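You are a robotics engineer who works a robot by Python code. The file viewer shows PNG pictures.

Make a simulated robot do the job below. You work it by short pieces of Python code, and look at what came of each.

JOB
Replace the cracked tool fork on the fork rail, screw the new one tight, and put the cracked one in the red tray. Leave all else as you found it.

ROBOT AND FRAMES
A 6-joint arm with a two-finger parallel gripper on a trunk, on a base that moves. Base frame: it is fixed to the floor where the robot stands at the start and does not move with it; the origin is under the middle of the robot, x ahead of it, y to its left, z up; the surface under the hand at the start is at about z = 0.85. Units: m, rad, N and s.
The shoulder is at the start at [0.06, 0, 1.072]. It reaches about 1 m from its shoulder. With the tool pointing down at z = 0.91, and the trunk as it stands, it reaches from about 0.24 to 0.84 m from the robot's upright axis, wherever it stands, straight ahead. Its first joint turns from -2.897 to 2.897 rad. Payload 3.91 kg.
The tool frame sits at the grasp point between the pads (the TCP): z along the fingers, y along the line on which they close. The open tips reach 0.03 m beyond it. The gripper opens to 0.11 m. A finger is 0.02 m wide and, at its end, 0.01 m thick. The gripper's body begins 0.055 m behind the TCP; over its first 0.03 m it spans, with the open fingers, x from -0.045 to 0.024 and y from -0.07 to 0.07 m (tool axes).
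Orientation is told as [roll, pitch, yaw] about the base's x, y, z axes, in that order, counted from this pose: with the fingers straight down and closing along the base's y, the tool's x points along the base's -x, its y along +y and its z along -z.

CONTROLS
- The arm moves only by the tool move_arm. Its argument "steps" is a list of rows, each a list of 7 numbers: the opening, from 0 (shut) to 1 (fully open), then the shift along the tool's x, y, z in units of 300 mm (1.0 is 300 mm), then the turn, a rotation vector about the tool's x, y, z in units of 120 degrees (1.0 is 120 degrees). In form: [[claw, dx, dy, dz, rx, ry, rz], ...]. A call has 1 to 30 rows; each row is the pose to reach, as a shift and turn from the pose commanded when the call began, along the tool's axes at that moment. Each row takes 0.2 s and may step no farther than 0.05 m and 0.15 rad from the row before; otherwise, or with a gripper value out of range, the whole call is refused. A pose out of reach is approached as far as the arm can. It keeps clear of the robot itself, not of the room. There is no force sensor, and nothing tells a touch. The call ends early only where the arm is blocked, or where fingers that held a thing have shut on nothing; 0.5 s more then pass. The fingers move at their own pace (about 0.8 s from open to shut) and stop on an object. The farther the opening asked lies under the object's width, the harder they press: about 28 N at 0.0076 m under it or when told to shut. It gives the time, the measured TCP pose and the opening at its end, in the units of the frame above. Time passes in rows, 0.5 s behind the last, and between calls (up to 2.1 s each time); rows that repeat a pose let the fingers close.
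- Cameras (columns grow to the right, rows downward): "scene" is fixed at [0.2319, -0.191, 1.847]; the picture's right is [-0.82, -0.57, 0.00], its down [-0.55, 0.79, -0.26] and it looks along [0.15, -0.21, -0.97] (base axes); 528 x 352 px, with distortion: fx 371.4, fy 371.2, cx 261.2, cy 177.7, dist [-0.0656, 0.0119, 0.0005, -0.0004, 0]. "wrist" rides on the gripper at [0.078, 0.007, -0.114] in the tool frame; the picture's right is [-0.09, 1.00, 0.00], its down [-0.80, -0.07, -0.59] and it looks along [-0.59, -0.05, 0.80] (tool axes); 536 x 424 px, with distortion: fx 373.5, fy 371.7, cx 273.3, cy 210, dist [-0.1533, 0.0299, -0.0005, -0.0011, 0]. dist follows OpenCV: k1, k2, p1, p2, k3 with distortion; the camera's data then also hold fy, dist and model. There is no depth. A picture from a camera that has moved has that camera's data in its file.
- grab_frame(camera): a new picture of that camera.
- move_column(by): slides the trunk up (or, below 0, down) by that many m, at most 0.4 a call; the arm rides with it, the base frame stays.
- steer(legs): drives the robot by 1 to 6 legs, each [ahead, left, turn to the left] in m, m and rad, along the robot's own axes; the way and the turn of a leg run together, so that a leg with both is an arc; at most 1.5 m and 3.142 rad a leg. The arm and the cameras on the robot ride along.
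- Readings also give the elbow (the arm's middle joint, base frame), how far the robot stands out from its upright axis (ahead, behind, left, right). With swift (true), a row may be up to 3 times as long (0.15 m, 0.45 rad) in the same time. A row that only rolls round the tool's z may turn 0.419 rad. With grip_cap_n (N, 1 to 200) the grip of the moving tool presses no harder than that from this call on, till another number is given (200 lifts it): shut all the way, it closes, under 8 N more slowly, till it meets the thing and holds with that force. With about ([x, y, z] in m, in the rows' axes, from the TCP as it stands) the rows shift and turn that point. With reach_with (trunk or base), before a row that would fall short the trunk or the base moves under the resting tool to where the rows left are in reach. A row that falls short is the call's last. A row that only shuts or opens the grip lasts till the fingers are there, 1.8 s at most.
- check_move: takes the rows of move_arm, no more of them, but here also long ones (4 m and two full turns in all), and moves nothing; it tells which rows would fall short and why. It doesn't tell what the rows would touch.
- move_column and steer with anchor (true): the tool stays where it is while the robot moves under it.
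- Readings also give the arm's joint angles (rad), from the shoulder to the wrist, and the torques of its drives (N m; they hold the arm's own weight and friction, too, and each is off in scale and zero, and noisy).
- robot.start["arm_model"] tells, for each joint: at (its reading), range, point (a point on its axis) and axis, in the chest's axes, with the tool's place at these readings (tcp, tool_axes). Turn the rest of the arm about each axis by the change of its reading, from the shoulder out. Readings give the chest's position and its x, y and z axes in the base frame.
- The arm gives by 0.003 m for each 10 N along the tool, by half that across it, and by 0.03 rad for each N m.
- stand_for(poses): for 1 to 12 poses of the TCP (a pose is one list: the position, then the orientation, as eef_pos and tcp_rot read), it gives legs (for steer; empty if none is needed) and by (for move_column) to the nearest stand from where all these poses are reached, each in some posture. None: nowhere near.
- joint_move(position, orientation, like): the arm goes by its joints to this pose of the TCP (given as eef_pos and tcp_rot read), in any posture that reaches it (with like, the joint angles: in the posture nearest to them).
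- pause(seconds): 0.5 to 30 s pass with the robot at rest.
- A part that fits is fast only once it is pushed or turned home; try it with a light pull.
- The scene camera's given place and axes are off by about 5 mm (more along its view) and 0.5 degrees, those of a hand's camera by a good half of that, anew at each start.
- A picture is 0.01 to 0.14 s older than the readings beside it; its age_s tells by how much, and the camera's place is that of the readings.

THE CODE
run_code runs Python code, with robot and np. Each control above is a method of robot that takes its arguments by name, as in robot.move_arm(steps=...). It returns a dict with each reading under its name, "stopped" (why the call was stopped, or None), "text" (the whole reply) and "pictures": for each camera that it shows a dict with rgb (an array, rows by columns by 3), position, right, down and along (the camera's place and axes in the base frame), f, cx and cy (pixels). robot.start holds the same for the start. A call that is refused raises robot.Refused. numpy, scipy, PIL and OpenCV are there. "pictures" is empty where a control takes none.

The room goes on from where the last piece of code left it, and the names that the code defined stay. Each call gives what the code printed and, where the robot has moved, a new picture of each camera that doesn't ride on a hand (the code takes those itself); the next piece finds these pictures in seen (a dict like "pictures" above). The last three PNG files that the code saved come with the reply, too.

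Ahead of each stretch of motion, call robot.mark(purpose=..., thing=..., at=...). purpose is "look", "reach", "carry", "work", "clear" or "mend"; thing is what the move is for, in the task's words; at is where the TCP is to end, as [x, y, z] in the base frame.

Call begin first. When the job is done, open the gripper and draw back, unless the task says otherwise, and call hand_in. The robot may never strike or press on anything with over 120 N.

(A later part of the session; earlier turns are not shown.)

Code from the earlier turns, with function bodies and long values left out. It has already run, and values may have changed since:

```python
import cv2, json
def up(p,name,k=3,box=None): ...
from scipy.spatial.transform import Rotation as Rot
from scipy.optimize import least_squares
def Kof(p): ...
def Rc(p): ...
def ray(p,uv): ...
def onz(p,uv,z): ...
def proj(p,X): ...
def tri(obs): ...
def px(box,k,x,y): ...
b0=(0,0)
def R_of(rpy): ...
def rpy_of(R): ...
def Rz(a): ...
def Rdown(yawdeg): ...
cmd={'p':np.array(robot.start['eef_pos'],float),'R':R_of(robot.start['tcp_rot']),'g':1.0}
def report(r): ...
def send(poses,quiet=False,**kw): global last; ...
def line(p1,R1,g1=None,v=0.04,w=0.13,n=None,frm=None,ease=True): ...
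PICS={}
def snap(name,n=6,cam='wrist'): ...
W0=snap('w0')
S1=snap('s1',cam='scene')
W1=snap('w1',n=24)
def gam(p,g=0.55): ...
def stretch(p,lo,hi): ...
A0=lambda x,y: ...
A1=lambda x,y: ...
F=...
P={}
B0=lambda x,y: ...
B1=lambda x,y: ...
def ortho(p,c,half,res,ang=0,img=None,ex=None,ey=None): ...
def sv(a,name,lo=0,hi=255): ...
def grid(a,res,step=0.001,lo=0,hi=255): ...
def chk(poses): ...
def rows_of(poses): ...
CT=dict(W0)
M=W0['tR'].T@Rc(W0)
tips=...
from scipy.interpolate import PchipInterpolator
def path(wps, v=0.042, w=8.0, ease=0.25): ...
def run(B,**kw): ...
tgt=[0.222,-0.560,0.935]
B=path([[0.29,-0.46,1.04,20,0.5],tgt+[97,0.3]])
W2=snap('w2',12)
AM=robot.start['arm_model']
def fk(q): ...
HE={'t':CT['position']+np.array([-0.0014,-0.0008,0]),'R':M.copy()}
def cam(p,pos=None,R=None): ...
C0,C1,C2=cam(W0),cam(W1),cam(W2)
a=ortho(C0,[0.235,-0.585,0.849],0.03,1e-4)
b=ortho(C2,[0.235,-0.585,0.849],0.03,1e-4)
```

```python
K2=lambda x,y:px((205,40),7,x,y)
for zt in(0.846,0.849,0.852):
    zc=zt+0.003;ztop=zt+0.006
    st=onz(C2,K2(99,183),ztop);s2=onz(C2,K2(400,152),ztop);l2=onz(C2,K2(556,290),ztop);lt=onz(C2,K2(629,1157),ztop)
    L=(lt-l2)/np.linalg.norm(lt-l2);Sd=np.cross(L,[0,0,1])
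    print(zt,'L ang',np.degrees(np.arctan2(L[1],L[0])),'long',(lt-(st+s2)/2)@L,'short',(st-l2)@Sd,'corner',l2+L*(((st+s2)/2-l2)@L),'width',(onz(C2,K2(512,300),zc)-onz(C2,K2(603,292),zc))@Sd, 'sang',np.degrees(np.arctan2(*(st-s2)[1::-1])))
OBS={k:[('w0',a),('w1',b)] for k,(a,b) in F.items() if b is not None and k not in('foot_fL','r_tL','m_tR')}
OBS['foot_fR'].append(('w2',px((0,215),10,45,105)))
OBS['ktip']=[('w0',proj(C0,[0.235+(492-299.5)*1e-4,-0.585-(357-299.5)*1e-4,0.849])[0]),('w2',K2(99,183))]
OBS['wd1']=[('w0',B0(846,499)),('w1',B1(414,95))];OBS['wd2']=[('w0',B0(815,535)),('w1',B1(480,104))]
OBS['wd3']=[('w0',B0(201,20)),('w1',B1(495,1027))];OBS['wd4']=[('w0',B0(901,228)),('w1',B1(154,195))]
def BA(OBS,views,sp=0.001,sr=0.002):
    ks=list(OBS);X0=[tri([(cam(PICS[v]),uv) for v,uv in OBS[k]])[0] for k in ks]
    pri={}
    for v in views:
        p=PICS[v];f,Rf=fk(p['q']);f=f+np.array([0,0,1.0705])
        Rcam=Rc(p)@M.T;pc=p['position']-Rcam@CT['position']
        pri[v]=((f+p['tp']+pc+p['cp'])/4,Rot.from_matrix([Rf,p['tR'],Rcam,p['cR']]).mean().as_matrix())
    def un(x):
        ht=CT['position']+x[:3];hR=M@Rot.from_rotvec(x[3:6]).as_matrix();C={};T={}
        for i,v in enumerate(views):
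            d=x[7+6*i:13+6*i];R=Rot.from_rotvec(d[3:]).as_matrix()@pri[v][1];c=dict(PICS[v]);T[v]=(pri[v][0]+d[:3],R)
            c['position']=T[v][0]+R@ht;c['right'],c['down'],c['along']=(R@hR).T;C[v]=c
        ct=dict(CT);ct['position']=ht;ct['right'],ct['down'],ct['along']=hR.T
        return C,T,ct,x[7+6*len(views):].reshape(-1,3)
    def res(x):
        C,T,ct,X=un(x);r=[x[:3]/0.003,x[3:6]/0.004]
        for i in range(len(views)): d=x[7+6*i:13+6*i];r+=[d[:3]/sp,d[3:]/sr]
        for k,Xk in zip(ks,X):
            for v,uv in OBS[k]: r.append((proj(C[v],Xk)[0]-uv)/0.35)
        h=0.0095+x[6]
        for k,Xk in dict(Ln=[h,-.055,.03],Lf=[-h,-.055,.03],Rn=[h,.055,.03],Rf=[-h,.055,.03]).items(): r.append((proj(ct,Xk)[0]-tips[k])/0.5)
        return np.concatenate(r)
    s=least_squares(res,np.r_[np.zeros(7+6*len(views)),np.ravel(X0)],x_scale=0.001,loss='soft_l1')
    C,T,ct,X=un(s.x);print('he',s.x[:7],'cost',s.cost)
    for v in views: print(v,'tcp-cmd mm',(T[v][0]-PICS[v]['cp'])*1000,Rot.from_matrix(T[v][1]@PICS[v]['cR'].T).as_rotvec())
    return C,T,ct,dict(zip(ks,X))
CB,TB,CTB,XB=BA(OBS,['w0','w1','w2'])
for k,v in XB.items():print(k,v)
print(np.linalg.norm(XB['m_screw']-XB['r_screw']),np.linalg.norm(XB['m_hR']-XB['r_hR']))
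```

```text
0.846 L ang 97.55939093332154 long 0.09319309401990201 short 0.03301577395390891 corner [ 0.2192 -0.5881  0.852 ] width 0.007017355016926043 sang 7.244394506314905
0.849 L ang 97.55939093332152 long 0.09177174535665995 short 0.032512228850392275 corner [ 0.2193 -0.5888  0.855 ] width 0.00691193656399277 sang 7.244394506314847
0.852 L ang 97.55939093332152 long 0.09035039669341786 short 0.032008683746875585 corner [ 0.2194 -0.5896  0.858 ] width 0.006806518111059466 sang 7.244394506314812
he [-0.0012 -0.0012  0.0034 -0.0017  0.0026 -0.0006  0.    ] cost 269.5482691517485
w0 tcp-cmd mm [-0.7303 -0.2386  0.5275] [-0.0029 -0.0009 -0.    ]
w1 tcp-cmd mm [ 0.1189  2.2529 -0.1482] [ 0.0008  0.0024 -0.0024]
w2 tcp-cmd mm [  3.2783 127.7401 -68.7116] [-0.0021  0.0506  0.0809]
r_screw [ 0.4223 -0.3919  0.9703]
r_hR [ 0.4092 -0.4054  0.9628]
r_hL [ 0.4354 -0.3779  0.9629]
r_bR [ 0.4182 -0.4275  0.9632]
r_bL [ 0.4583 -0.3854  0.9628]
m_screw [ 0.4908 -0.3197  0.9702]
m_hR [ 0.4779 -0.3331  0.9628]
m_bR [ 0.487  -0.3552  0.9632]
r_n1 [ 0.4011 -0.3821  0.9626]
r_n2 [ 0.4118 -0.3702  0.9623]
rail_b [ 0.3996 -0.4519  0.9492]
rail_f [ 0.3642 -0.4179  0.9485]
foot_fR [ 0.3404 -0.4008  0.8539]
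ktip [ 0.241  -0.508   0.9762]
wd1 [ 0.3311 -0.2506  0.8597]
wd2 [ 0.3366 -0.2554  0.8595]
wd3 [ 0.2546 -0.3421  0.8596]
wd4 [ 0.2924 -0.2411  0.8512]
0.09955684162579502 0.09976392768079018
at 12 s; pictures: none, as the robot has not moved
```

```python
OBS['foot_fR']=OBS['foot_fR'][:2]
OBS['foot_bR']=[('w0',A0(106,512)),('w2',px((0,215),10,45,105))]
CB,TB,CTB,XB=BA(OBS,['w0','w1','w2'])
for k,v in XB.items():print(k,v,[np.round(proj(CB[n],v)[0]-uv,2) for n,uv in OBS[k]])
print(np.linalg.norm(XB['m_screw']-XB['r_screw']),np.linalg.norm(XB['m_hR']-XB['r_hR']))
# bench height from wood grain
def hp(a): g=a.mean(2);return cv2.GaussianBlur(g,(0,0),1.5)-cv2.GaussianBlur(g,(0,0),10)
for a,b,c in(('w0','w1',[0.36,-0.29]),('w0','w1',[0.30,-0.39]),('w0','w2',[0.30,-0.54]),('w0','w2',[0.27,-0.48]),('w1','w2',[0.28,-0.50])):
    o=[]
    for z in np.arange(0.84,0.861,0.001):
        A=hp(ortho(CB[a],c+[z],0.018,4e-4));Bb=hp(ortho(CB[b],c+[z],0.018,4e-4));o.append(np.corrcoef(A.ravel(),Bb.ravel())[0,1])
    print(a,b,c,0.84+0.001*np.argmax(o),round(max(o),2))
```

```text
he [-0.0018 -0.0007  0.0031  0.0026 -0.0004 -0.0008  0.    ] cost 7.265446435477585
w0 tcp-cmd mm [0.0797 0.6045 0.009 ] [0.0002 0.0004 0.0006]
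w1 tcp-cmd mm [ 0.1182  2.9417 -1.3467] [ 0.0004  0.002  -0.0007]
w2 tcp-cmd mm [1.8884 0.7067 0.6662] [-0.0017  0.0014 -0.0019]
r_screw [ 0.4223 -0.391   0.9686] [array([ 0.2 , -0.12]), array([0.11, 0.11])]
r_hR [ 0.4092 -0.4045  0.9611] [array([ 0.37, -0.19]), array([0.17, 0.19])]
r_hL [ 0.4354 -0.377   0.9612] [array([ 0.36, -0.16]), array([0.14, 0.15])]
r_bR [ 0.4182 -0.4266  0.9613] [array([-0.29,  0.18]), array([-0.15, -0.17])]
r_bL [ 0.4584 -0.3845  0.9609] [array([ 0.21, -0.12]), array([0.1 , 0.11])]
m_screw [ 0.4909 -0.3188  0.9684] [array([-0.07,  0.03]), array([-0.03, -0.03])]
m_hR [ 0.478  -0.3322  0.961 ] [array([ 0.2 , -0.08]), array([0.07, 0.08])]
m_bR [ 0.487  -0.3544  0.9613] [array([-0.34,  0.15]), array([-0.11, -0.12])]
r_n1 [ 0.4011 -0.3812  0.9609] [array([-0.16,  0.09]), array([-0.09, -0.09])]
r_n2 [ 0.4118 -0.3693  0.9607] [array([-0.22,  0.1 ]), array([-0.11, -0.11])]
rail_b [ 0.3996 -0.4511  0.9472] [array([-0.11,  0.08]), array([-0.07, -0.08])]
rail_f [ 0.3642 -0.417   0.9467] [array([-0.25,  0.14]), array([-0.16, -0.17])]
foot_fR [ 0.3395 -0.4     0.8501] [array([ 0.14, -0.06]), array([0.1, 0.1])]
ktip [ 0.253  -0.5848  0.8546] [array([0.01, 0.08]), array([0.04, 0.  ])]
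wd1 [ 0.3307 -0.2491  0.8578] [array([ 0.02, -0.  ]), array([0.01, 0.01])]
wd2 [ 0.3362 -0.2539  0.8576] [array([-0.05,  0.01]), array([-0.03, -0.02])]
wd3 [ 0.2539 -0.3409  0.8573] [array([-0.03,  0.01]), array([-0.02, -0.02])]
wd4 [ 0.2919 -0.2395  0.8494] [array([ 0.07, -0.01]), array([0.04, 0.04])]
foot_bR [ 0.417  -0.4732  0.8521] [array([ 0.04, -0.19]), array([-0.09,  0.  ])]
0.0995392398688183 0.09973035027465206
w0 w1 [0.36, -0.29] 0.848 0.51
w0 w1 [0.3, -0.39] 0.846 0.14
w0 w2 [0.3, -0.54] 0.849 0.99
w0 w2 [0.27, -0.48] 0.85 0.09
w1 w2 [0.28, -0.5] 0.849 0.09
at 12 s; pictures: none, as the robot has not moved
```

```python
HE['t']=CTB['position'].copy();HE['R']=Rc(CTB)
C2=cam(W2);zt=0.8488-0.0007+0.006
st=onz(C2,K2(99,183),zt);s2=onz(C2,K2(400,152),zt);l2=onz(C2,K2(556,290),zt);lt=onz(C2,K2(629,1157),zt)
L=(lt-l2)/np.linalg.norm(lt-l2);corner=l2+L*(((st+s2)/2-l2)@L);kyaw=np.degrees(np.arctan2(L[1],L[0]))
KEY0=dict(corner=corner,L=L,yaw=kyaw)
gp=corner+0.043*L;gp[2]=0.8787;print(corner,kyaw,gp)
robot.mark(purpose='reach',thing='hex key',at=gp.tolist())
B=[[gp[0]+.003,gp[1]-.005,0.918,kyaw,.27],[gp[0],gp[1],0.896,kyaw,.25],[gp[0],gp[1],0.883,kyaw,.25],[gp[0],gp[1],gp[2],kyaw,.25],[gp[0],gp[1],gp[2],kyaw,0]]
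run(B,grip_cap_n=14)
W3=snap('w3',8);up(W3,'a.png',2.5)
RA=np.radians(46.45);U=np.array([np.cos(RA),np.sin(RA),0]);V=np.array([-np.sin(RA),np.cos(RA),0])
c=XB['r_screw']+0.025*V;c[2]=0.961
sv(grid(ortho(CB['w1'],c,0.065,1.2e-4,RA),1.2e-4,0.005),'b.png')
```

```text
[ 0.2194 -0.5895  0.8541] 97.58092477258697 [ 0.2137 -0.5469  0.8787]
t 14.2 pos [0.2152, -0.5455, 0.8796] err mm [1.5 1.4 0.9] rot err [ 0.0009  0.0011 -0.0041] w 0.0064 stopped None
   q [1.176, 0.958, 0.0, 1.33, -0.002, 0.853, -2.876] tau [-1.23, -25.0, -0.69, -4.12, -0.76, 0.12, -0.05]
at 14 s; pictures: scene, a.png, b.png
```

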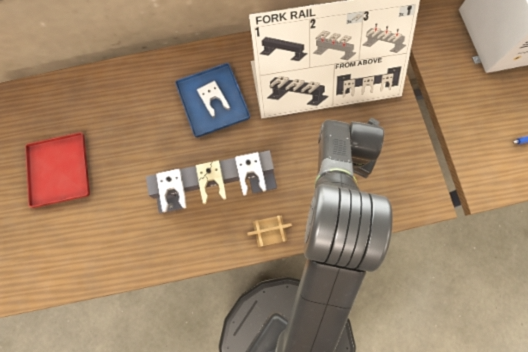

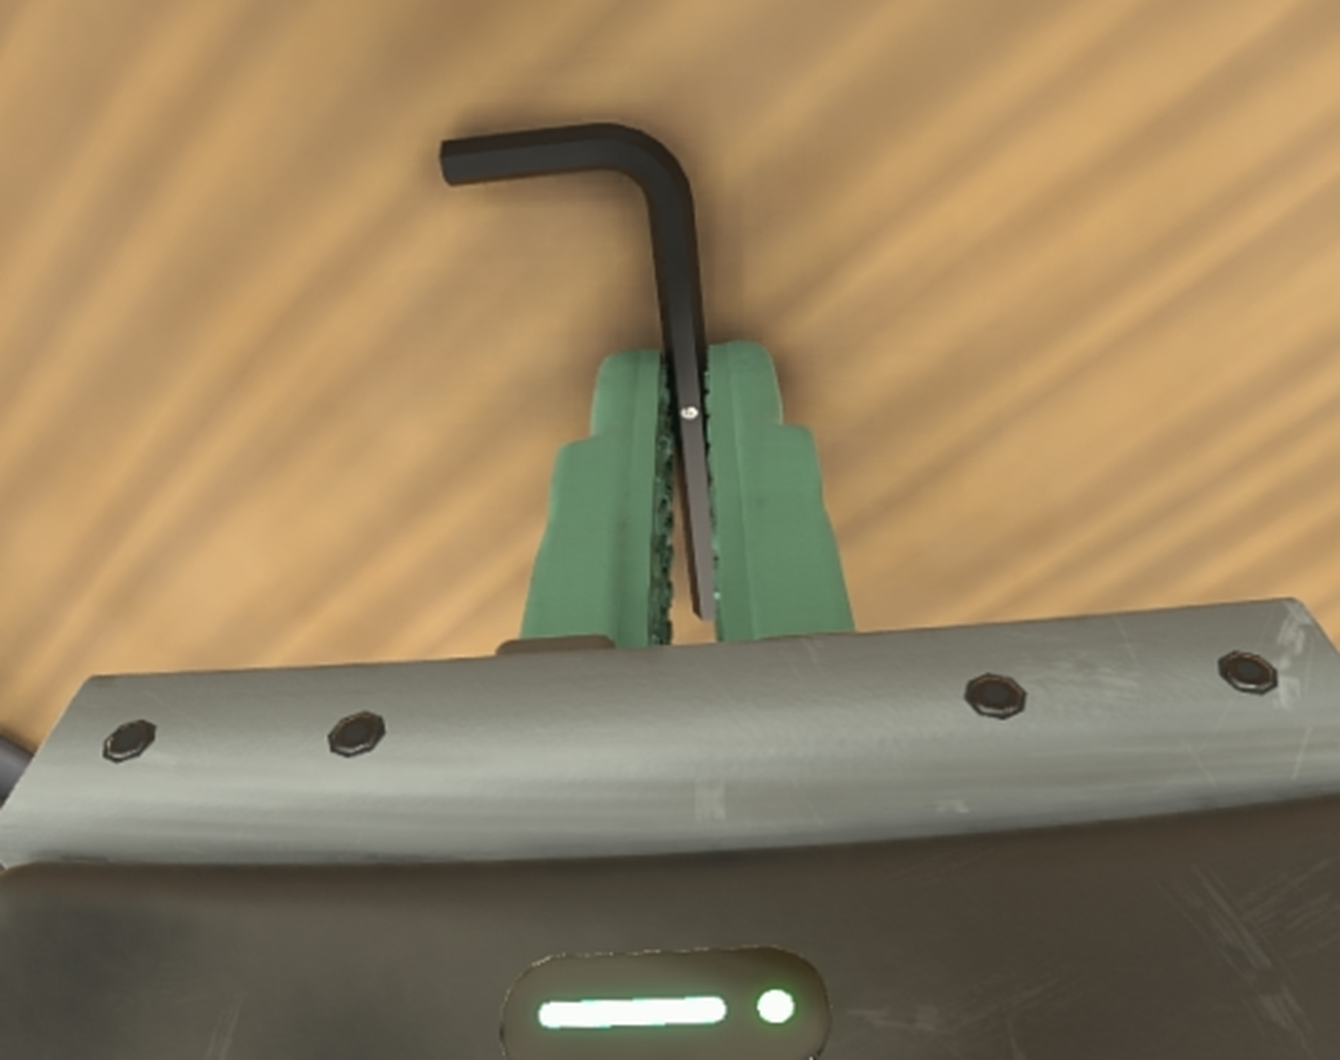

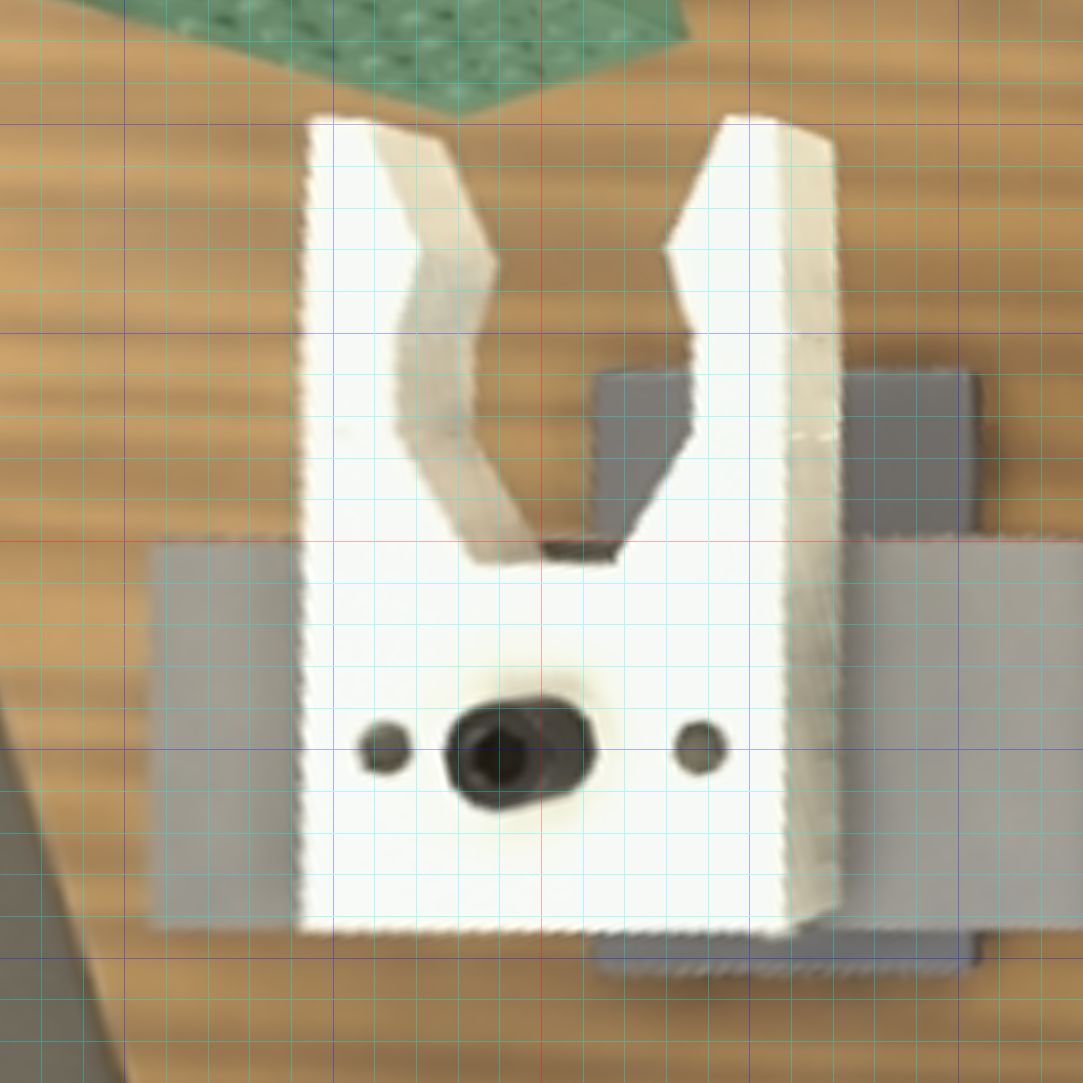

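```python
O=np.array([0.4911,-0.3187,0.0])  # middle screw axis
def RP(u,v,z): return O+u*U+v*V+np.array([0,0,z])
t=RP(-0.0998,0.064,1.003)-np.array([0.001,0.0015,0])
robot.mark(purpose='carry',thing='hex key',at=[t[0],t[1],0.991])
B=path([[0.216,-0.543,0.93,95,0],[0.29,-0.45,1.025,72,0],[t[0]-0.008,t[1]-0.008,1.02,48,0],list(t)+[46.45,0]]);print(len(B))
run(B)
W4=snap('w4',10);up(W4,'a.png',2.5)
```

```text
10
t 16.8 pos [0.3786, -0.3467, 1.0035] err mm [3.6 1.7 0.5] rot err [ 0.0006  0.0036 -0.0007] w 0.0063 stopped None
   q [0.686, 0.592, 0.0, 1.592, -0.003, 0.96, -1.496] tau [-0.4, -19.99, -0.22, -6.28, -0.93, 0.15, -0.04]
at 17 s; pictures: scene, a.png
```

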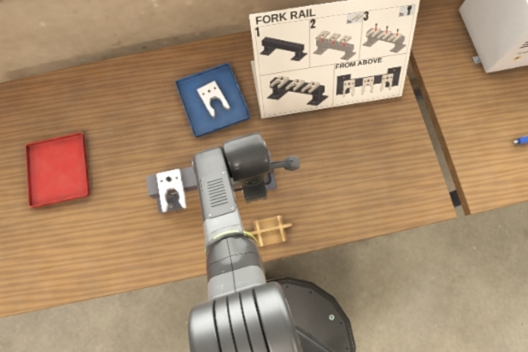

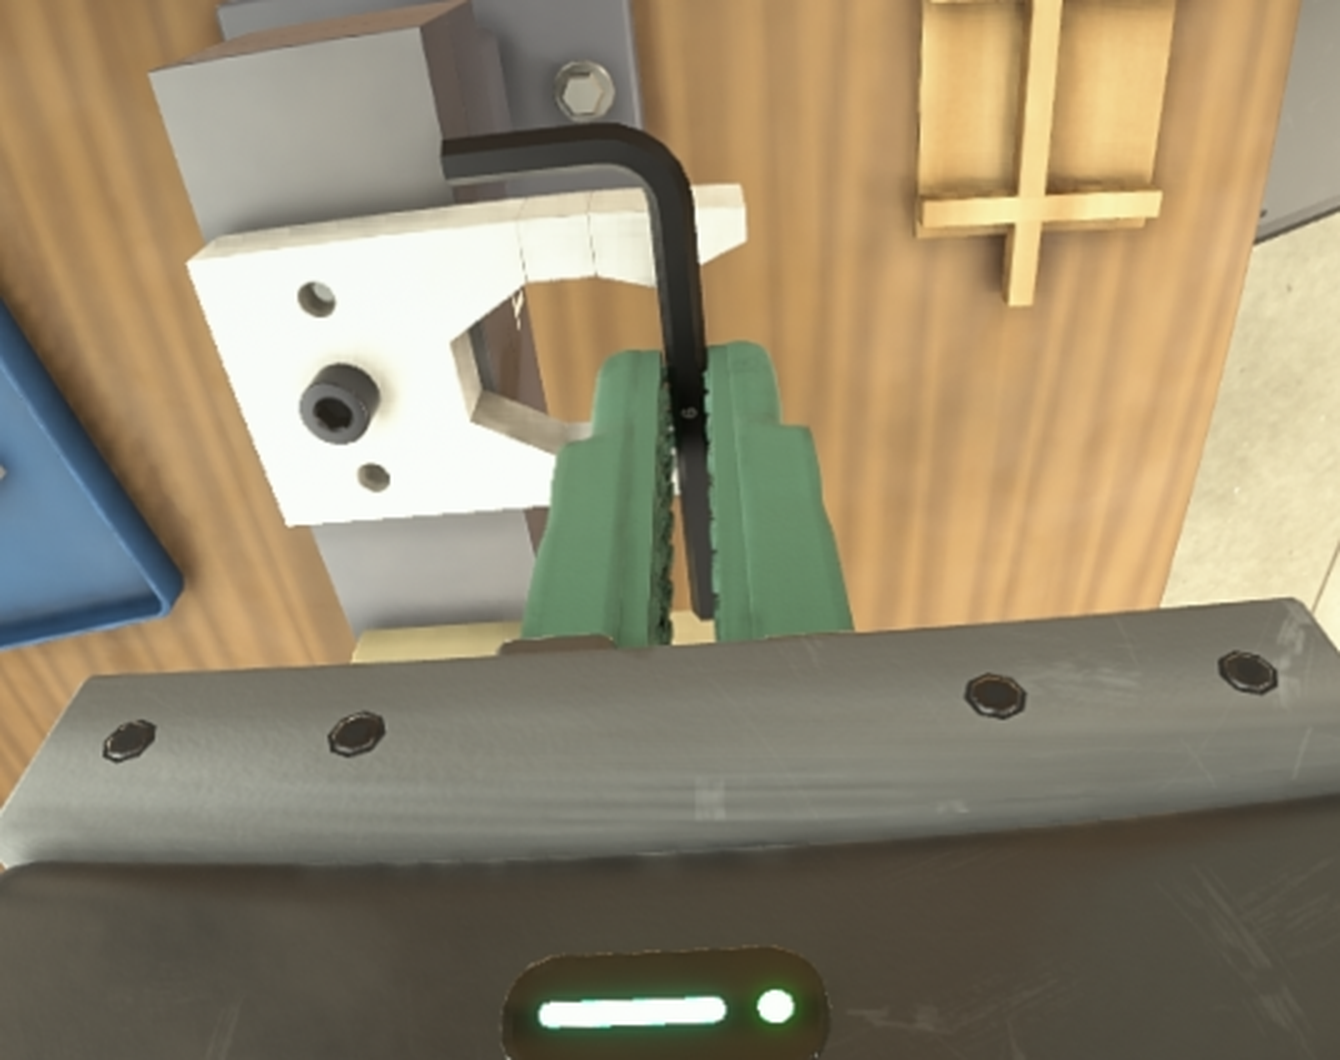

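```python
up(W4,'a.png',6,(50,0,230,220))
up(W4,'b.png',6,(260,0,480,135))
```

```text
at 17 s; pictures: a.png, b.png
```

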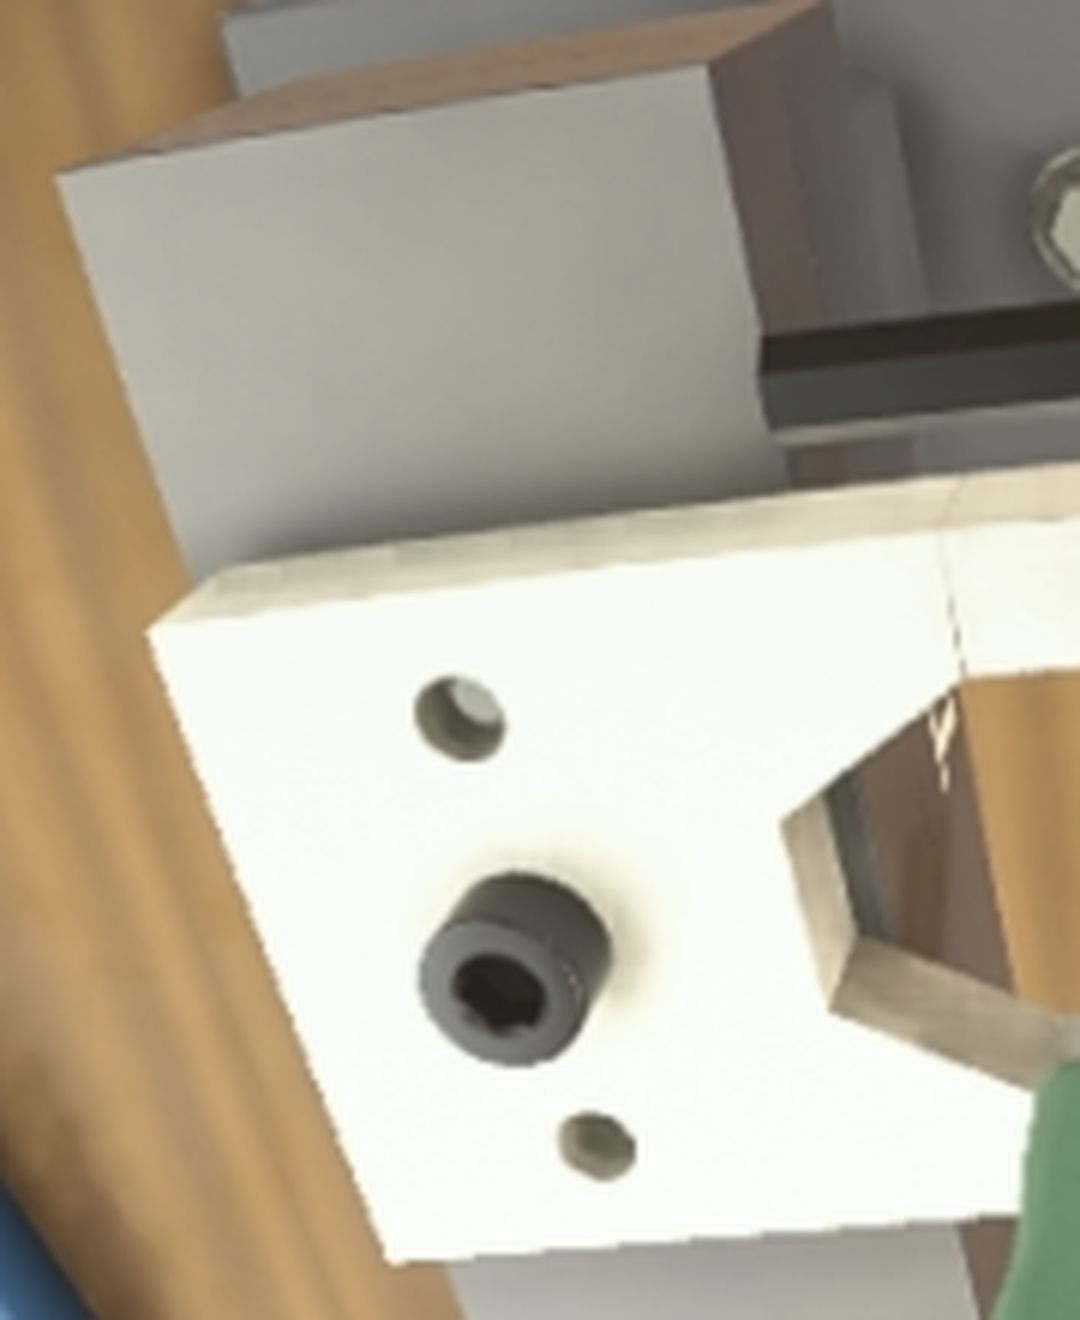

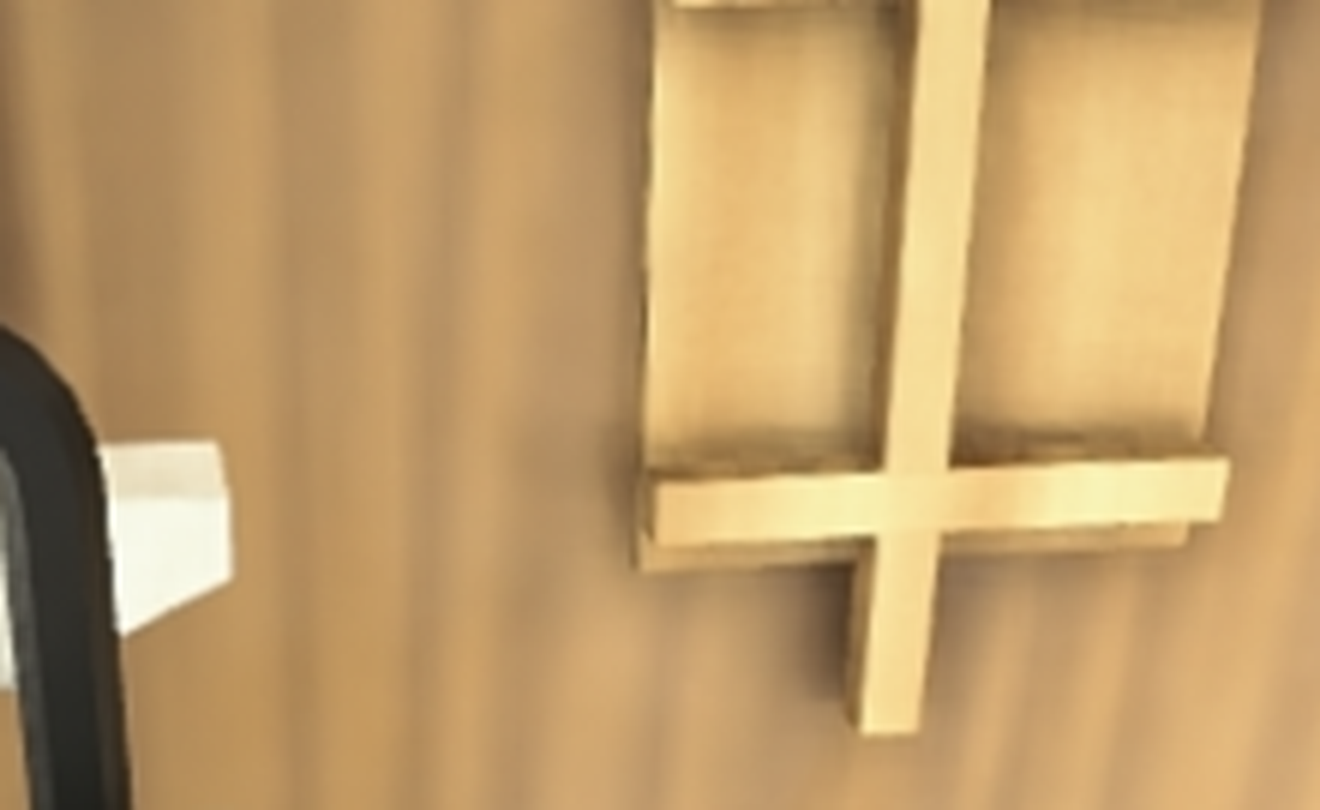

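```python
A4=lambda x,y:px((50,0),6,x,y);B4=lambda x,y:px((260,0),6,x,y)
for k,uv in dict(r_screw=A4(500,993),r_hR=A4(460,718),r_hL=A4(597,1146),r_bR=A4(146,630),r_bL=A4(390,1263),r_n1=A4(780,822),r_n2=A4(830,1011),rail_b=A4(56,175),rail_f=A4(708,65),wd1=B4(918,734),wd2=B4(861,735),wd4=B4(1187,543)).items(): OBS[k].append(('w4',uv))
OBS['r_tR']=[('w4',B4(228,497)),('w1',A1(52,1033))]
CB,TB,CTB,XB=BA(OBS,['w0','w1','w2','w4'])
def UV(X): X=np.array(X)-O;return np.array([X@U,X@V,X[2]])*1000
for k,v in XB.items():print(k,UV(v).round(2),[np.round(proj(CB[n],v)[0]-uv,2).tolist() for n,uv in OBS[k]])
print('tcp',UV(TB['w4'][0]))
```

```text
he [-0.0017 -0.0006  0.0031  0.002  -0.0012 -0.001   0.    ] cost 11.90544377826788
w0 tcp-cmd mm [0.0516 0.6783 0.1727] [0.0003 0.0003 0.0004]
w1 tcp-cmd mm [ 0.1215  2.6897 -1.3047] [ 0.0004  0.0022 -0.0012]
w2 tcp-cmd mm [1.9701 0.6677 0.7486] [-0.0017  0.0014 -0.002 ]
w4 tcp-cmd mm [ 1.8741  2.4989 -0.212 ] [-0.0005  0.0027  0.0014]
r_screw [-99.62   0.11 969.32] [[0.39, 0.13], [0.03, 0.08], [-0.01, -0.11]]
r_hR [-118.57    0.18  961.6 ] [[0.4, -0.1], [0.18, 0.19], [0.02, -0.03]]
r_hL [-80.62   0.18 961.61] [[0.37, -0.16], [0.09, 0.12], [-0.04, -0.0]]
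r_bR [-128.37  -21.47  961.88] [[-0.21, 0.27], [-0.16, -0.17], [0.0, -0.03]]
r_bL [-70.36 -21.76 961.4 ] [[0.11, -0.07], [0.25, 0.19], [0.15, -0.01]]
m_screw [ -0.41   0.   968.87] [[-0.14, 0.06], [-0.05, -0.05]]
m_hR [-18.99   0.12 961.44] [[0.14, -0.06], [0.06, 0.06]]
m_bR [-28.79 -21.64 961.77] [[-0.36, 0.16], [-0.12, -0.13]]
r_n1 [-107.47   22.02  961.16] [[-0.38, -0.01], [0.04, -0.04], [0.1, 0.06]]
r_n2 [-91.21  22.42 961.35] [[-0.25, 0.39], [0.03, -0.05], [0.17, -0.06]]
rail_b [-158.92  -24.69  947.71] [[0.1, 0.05], [-0.22, -0.19], [-0.15, -0.04]]
rail_f [-158.92   24.69  947.07] [[-0.18, -0.36], [-0.75, -0.16], [-0.25, 0.14]]
foot_fR [-163.32   53.85  850.83] [[0.16, -0.07], [0.1, 0.11]]
ktip [-356.9   -10.81  854.86] [[0.01, 0.08], [0.04, 0.0]]
wd1 [-60.04 163.85 858.56] [[-0.0, 0.18], [0.08, -0.04], [0.16, -0.1]]
wd2 [-59.92 156.71 857.98] [[-0.14, -0.09], [0.05, -0.03], [0.06, 0.09]]
wd3 [-179.43  156.49  857.97] [[-0.03, 0.01], [-0.02, -0.02]]
wd4 [-80.02 198.85 849.98] [[0.08, -0.18], [-0.08, 0.11], [-0.2, 0.09]]
foot_bR [-163.03  -52.9   852.44] [[0.04, -0.21], [-0.1, 0.0]]
r_tR [-127.13   75.84  961.14] [[0.01, 0.0], [0.02, 0.01]]
tcp [ -98.4738   64.0547 1002.788 ]
at 17 s; pictures: none, as the robot has not moved
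```

```python
HE['t']=CTB['position'].copy();HE['R']=Rc(CTB)
t=cmd['p']-0.001*U;t[2]=0.9917
robot.mark(purpose='work',thing='hex key',at=t.tolist())
run([[t[0],t[1],0.995,46.45,0],[t[0],t[1],t[2],46.45,0],[t[0],t[1],t[2],46.45,0.24]])
W5=snap('w5',6);up(W5,'a.png',2.5);print(W5['noise'])
```

```text
t 17.8 pos [0.3759, -0.3483, 0.9918] err mm [1.6 0.9 0.1] rot err [ 0.0006  0.0036 -0.0007] w 0.0261 stopped None
   q [0.691, 0.611, 0.0, 1.599, -0.002, 0.934, -1.503] tau [-1.0, -18.94, -0.43, -5.6, -0.97, 0.12, -0.07]
15.452066240445681
at 18 s; pictures: scene, a.png
```

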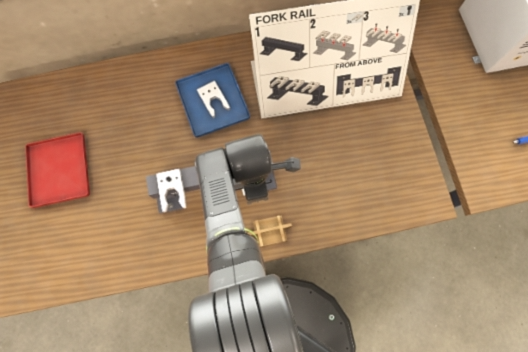

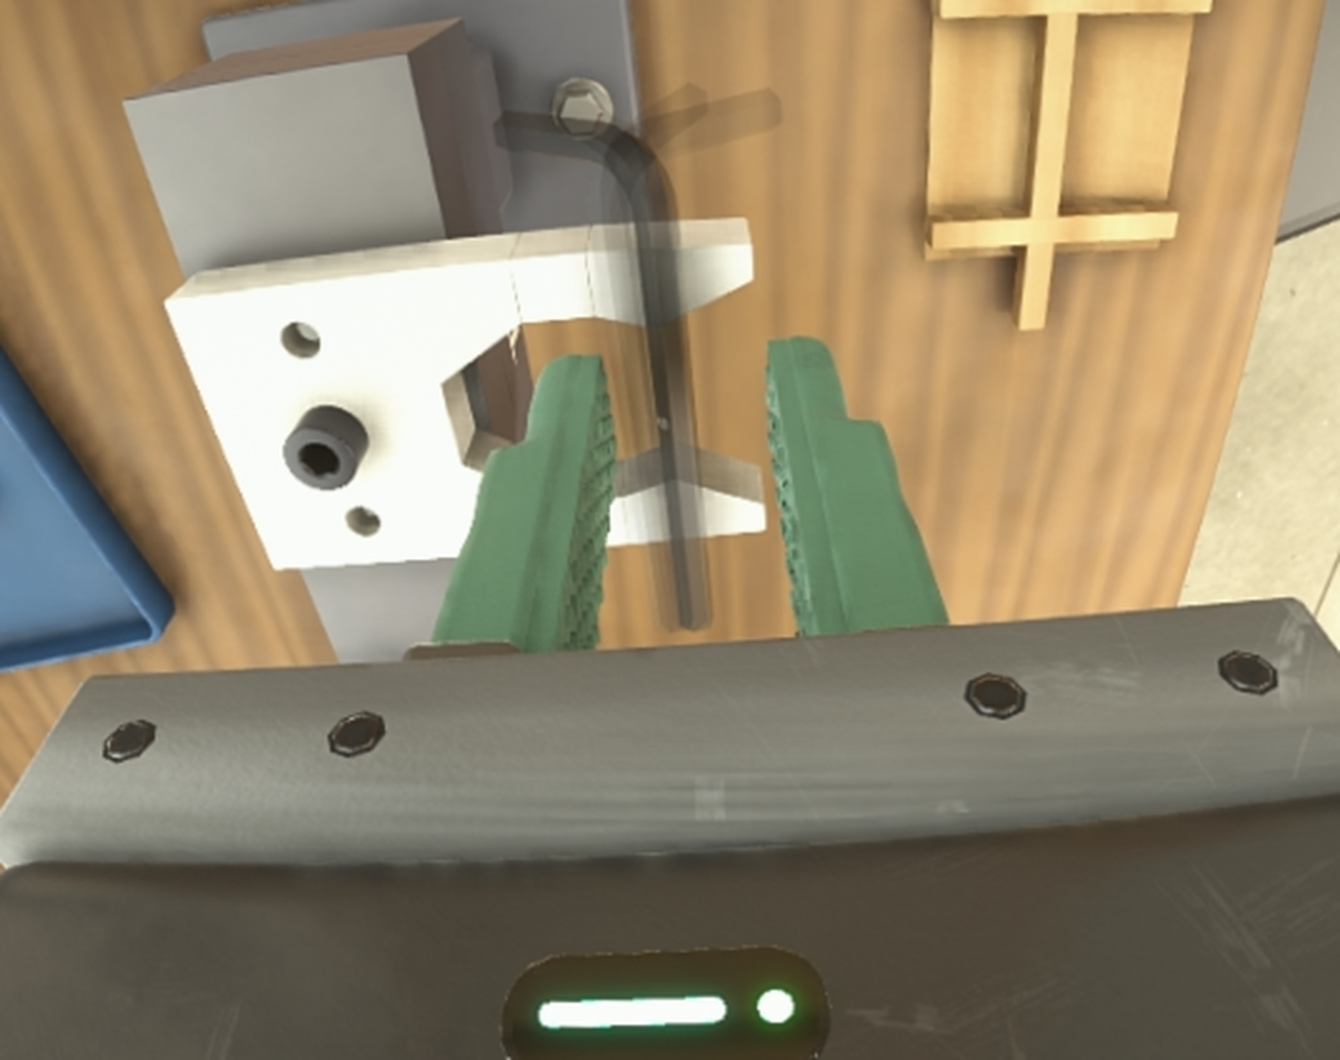

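```python
def strip(n=8,box=(185,20,325,260),k=1.6,name='a.png'):
    fr=[robot.grab_frame(camera='wrist')['pictures']['wrist']['rgb'] for _ in range(n)]
    up(np.hstack([f[box[1]:box[3],box[0]:box[2]] for f in fr]),name,k)
strip()
```

```text
at 20 s; pictures: a.png
```

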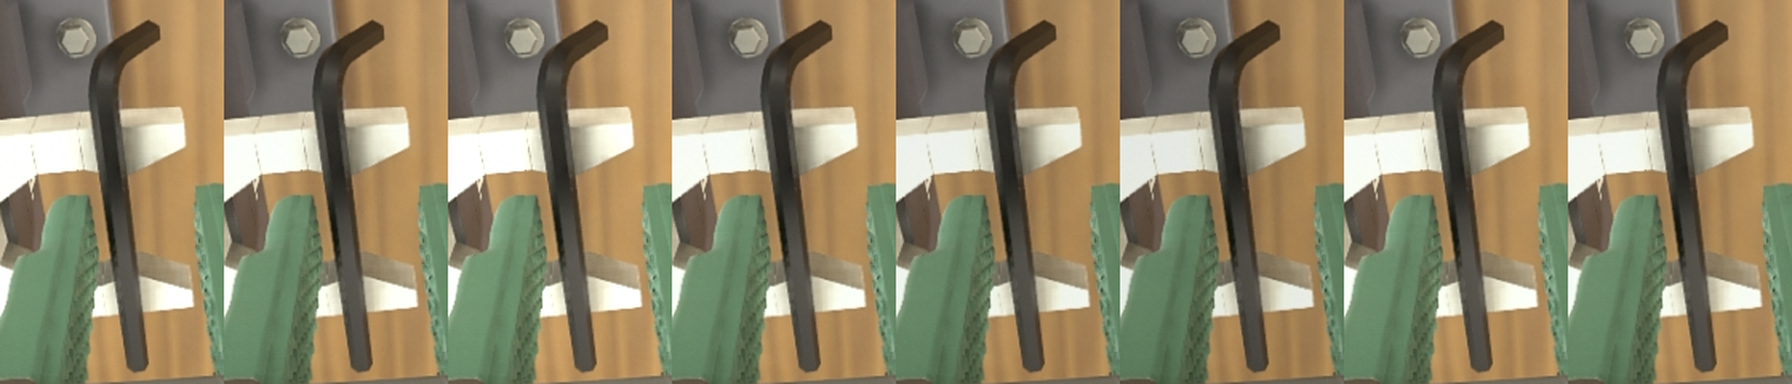

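```python
last=robot.pause(seconds=4);print(last['t'])
strip()
```

```text
23.9
at 24 s; pictures: scene, a.png
```

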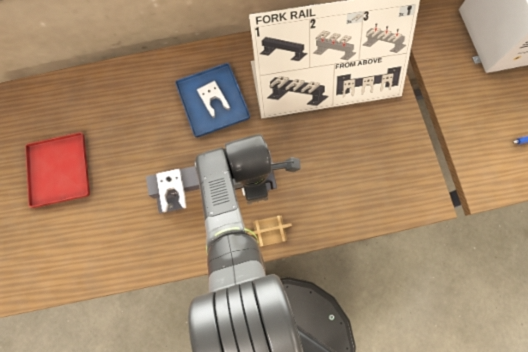

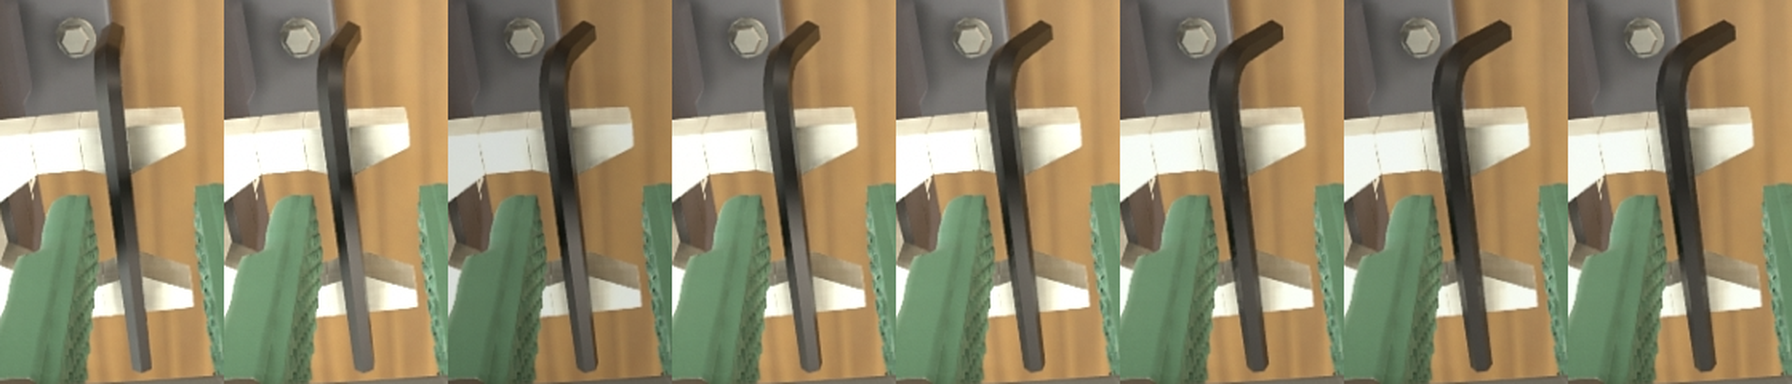

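```python
def tool_cam(p=None):
    c=dict(CT if p is None else p);c['position']=HE['t'];c['right'],c['down'],c['along']=HE['R'].T;return c
TC=tool_cam()
def keyline(f):
    g=f.astype(float).mean(2);o=[]
    for row,x0,x1 in((110,238,285),(208,252,298)):
        s=g[row-1:row+2,x0:x1].mean(0);hi=np.percentile(s,85);d=s<hi*0.68;i=np.where(d)[0];o.append(((i[0]+i[-1])/2+x0,row))
    s=g[38:44,205:310].mean(0);i=np.where(s<62)[0]
    return [onz(TC,uv,0.0265) for uv in o],(np.median(i)+205 if len(i) else np.nan)
last=robot.pause(seconds=0.5)
D=[]
for i in range(40):
    f=robot.grab_frame(camera='wrist')['pictures']['wrist']['rgb'];(a,b),tx=keyline(f);D.append([a[0],a[1],b[0],b[1],onz(TC,(tx,41),0.055)[1]])
print(np.round(np.array(D)*1000,2)[::2])
```

```text
[[ 23.76  -4.39 -23.11  -5.73  -0.84]
 [ 23.64  -3.05 -23.21  -4.6     nan]
 [ 23.57  -2.28 -23.25  -4.15    nan]
 [ 23.55  -2.09 -23.31  -3.47 -14.32]
 [ 23.53  -1.9  -23.33  -3.25 -16.01]
 [ 23.53  -1.9  -23.35  -3.02 -17.49]
 [ 23.53  -1.9  -23.35  -3.02 -16.85]
 [ 23.55  -2.09 -23.31  -3.47 -13.69]
 [ 23.62  -2.86 -23.25  -4.15    nan]
 [ 23.64  -3.05 -23.19  -4.83    nan]
 [ 23.78  -4.58 -23.11  -5.73  -0.42]
 [ 23.81  -4.96 -23.09  -5.96   1.9 ]
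 [ 23.85  -5.34 -23.05  -6.41   5.05]
 [ 23.83  -5.15 -23.05  -6.41   5.48]
 [ 23.83  -5.15 -23.05  -6.41   4.84]
 [ 23.78  -4.58 -23.09  -5.96   0.85]
 [ 23.67  -3.43 -23.19  -4.83  -2.94]
 [ 23.57  -2.28 -23.25  -4.15    nan]
 [ 23.53  -1.9  -23.31  -3.47 -14.95]
 [ 23.53  -1.9  -23.33  -3.25 -16.43]]
at 28 s; pictures: scene
```

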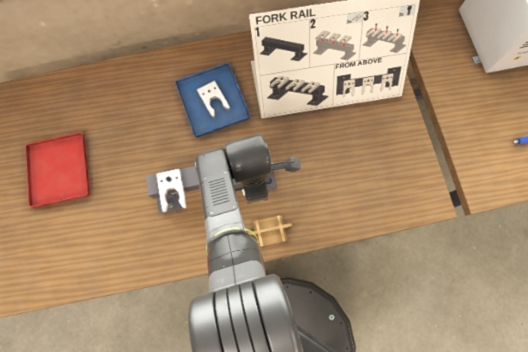

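```python
g=W3['f32'].mean(2)
for row in(100,110,125):
    s=g[row,250:292];i=np.where(s<(np.percentile(s,90)+s.min())/2)[0];print(onz(TC,((i[0]+i[-1])/2+250,row),0.027)*1000)
t=cmd['p']+cmd['R']@np.array([-0.0015,-0.0042,0.009])
robot.mark(purpose='reach',thing='hex key',at=t.tolist())
m=cmd['p']+cmd['R']@np.array([-0.001,-0.003,0.004])
run([list(m)+[45.5,0.18],list(t)+[45.05,0.12]])
last=robot.pause(seconds=20)
D=[]
for i in range(40):
    f=robot.grab_frame(camera='wrist')['pictures']['wrist']['rgb'];(a,b),tx=keyline(f);D.append([a[0],a[1],onz(TC,(tx,57),0.046)[1]])
strip(box=(200,20,340,260))
```

```text
[27.211   0.1783 27.    ]
[23.1529  0.1806 27.    ]
[16.8521  0.1859 27.    ]
t 28.7 pos [0.3794, -0.3481, 0.9831] err mm [1.1 2.9 0.4] rot err [0.0014 0.0042 0.0057] w 0.0133 stopped None
   q [0.691, 0.634, 0.0, 1.595, -0.003, 0.916, -1.478] tau [-0.31, -20.64, -0.3, -4.99, -0.95, 0.03, 0.03]
at 50 s; pictures: scene, a.png
```

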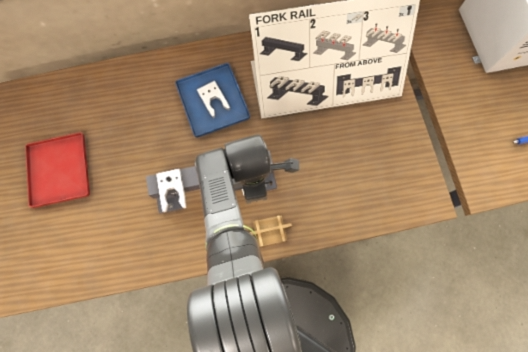

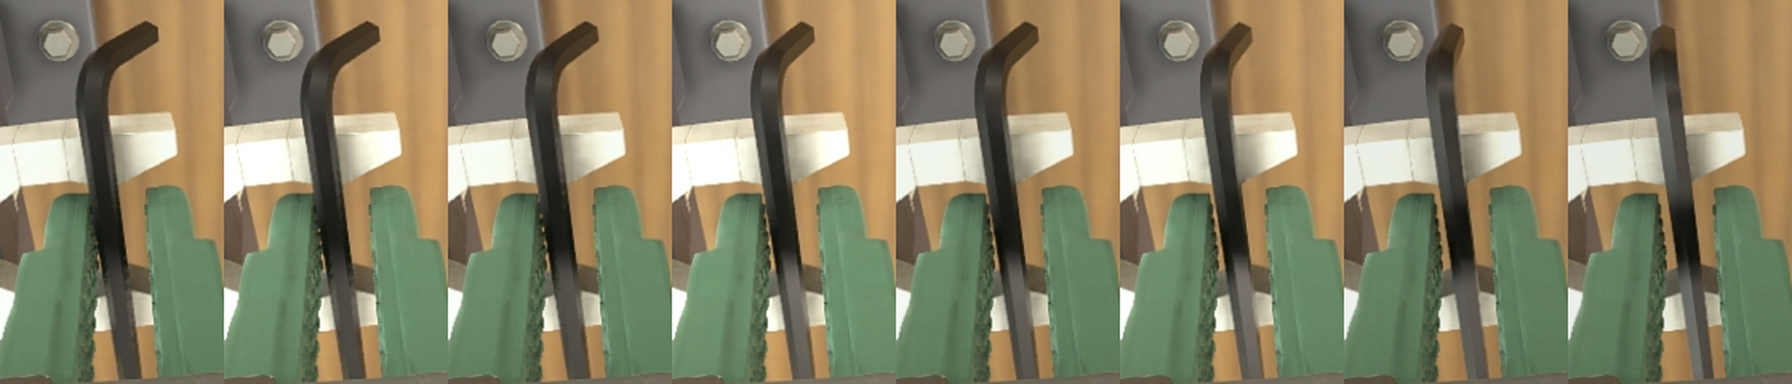

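```python
last=robot.pause(seconds=0.5)
D=[]
for i in range(45):
    g=robot.grab_frame(camera='wrist')['pictures']['wrist']['rgb'].astype(float).mean(2)
    s=g[112:117,240:296].mean(0);w=np.clip((np.percentile(s,85)*0.8-s)/ (np.percentile(s,85)*0.3),0,1);a=onz(TC,((w*np.arange(240,296)).sum()/w.sum(),114),0.0175)
    s=g[40:46,205:310].mean(0);i=np.where(s<62)[0]
    D.append([a[1],onz(TC,(np.median(i)+205,43),0.046)[1] if len(i) else np.nan])
print(np.round(np.array(D)*1000,2).T)
```

```text
[[  1.14   1.15   1.07   1.08   0.92   0.92   0.85   0.74   0.42  -0.01  -0.12  -0.59  -1.1   -1.78  -1.97  -1.97  -1.96  -1.96  -1.98  -1.97  -1.98  -1.97
   -1.96  -1.98  -1.97  -1.97  -1.97  -1.96  -1.98  -1.97  -1.97  -2.02  -1.96  -1.96  -1.97  -1.96  -1.97  -1.97  -1.97  -1.96  -1.97  -1.97  -1.97  -1.97
   -1.97]
 [-13.52 -13.72 -13.52 -13.52 -11.92 -11.92  -9.93  -8.53    nan  -0.74    nan   1.25   2.85   4.84   7.24   7.24   7.24   7.24   7.44   7.24   6.84   7.24
    7.24   6.84   7.24   7.24   7.44   7.04   6.24   7.24   6.84   6.04   7.04   7.24   7.24   7.04   7.24   7.24   7.24   7.24   7.24   6.84   6.64   7.44
    7.24]]
at 53 s; pictures: scene
```

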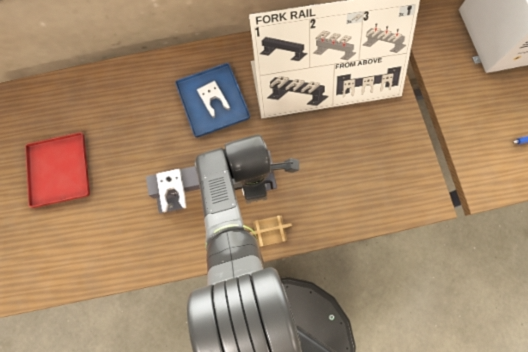

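```python
t=list(cmd['p'])
robot.mark(purpose='reach',thing='hex key',at=t)
run([t+[45.05,0.066]],grip_cap_n=6)
last=robot.pause(seconds=1.5)
strip(box=(200,20,340,260))
```

```text
t 53.7 pos [0.3792, -0.3479, 0.9836] err mm [0.9 3.1 0.9] rot err [-0.      0.0028  0.0037] w 0.0085 stopped None
   q [0.691, 0.632, 0.0, 1.595, -0.003, 0.916, -1.477] tau [-0.51, -19.9, 0.09, -5.21, -0.98, 0.02, -0.05]
at 55 s; pictures: scene, a.png
```

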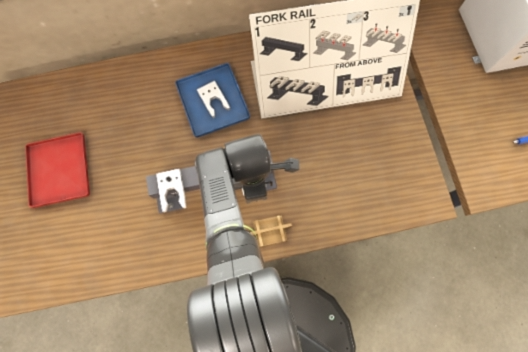

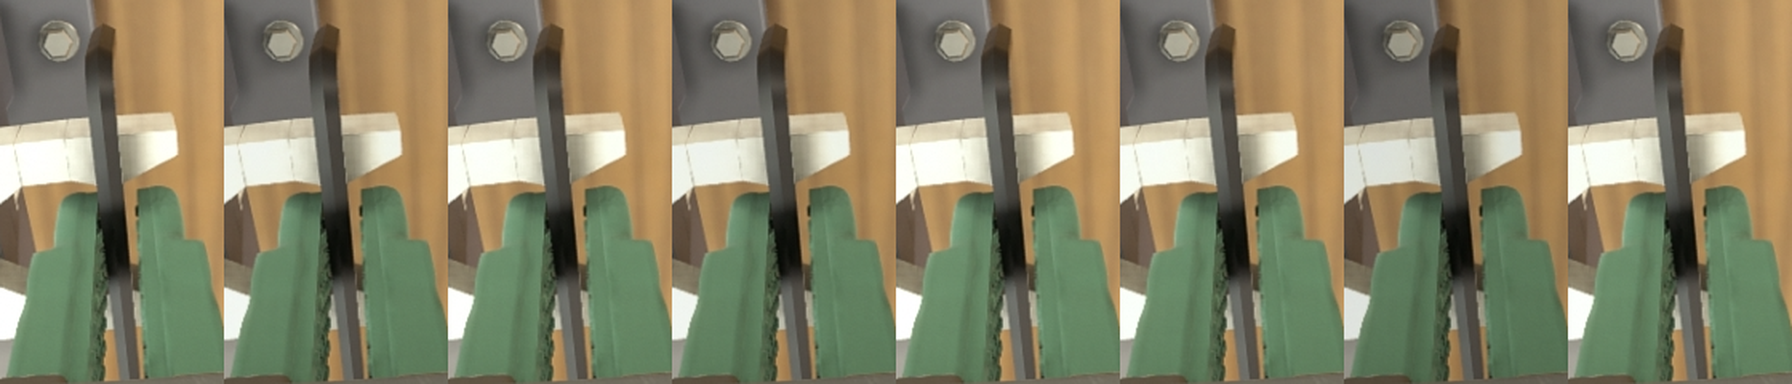

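```python
run([t+[45.05,0.0]],grip_cap_n=200)
W6=snap('w6',12);up(W6,'a.png',2.5);up(gam(W6,0.6),'b.png',9,(230,25,310,145))
```

```text
t 56.0 pos [0.3801, -0.3496, 0.9851] err mm [1.8 1.4 2.4] rot err [0.0014 0.0042 0.0037] w 0.0051 stopped None
   q [0.691, 0.632, 0.0, 1.593, -0.002, 0.918, -1.478] tau [-0.74, -19.99, -0.32, -5.56, -1.08, 0.0, -0.03]
at 56 s; pictures: scene, a.png, b.png
```

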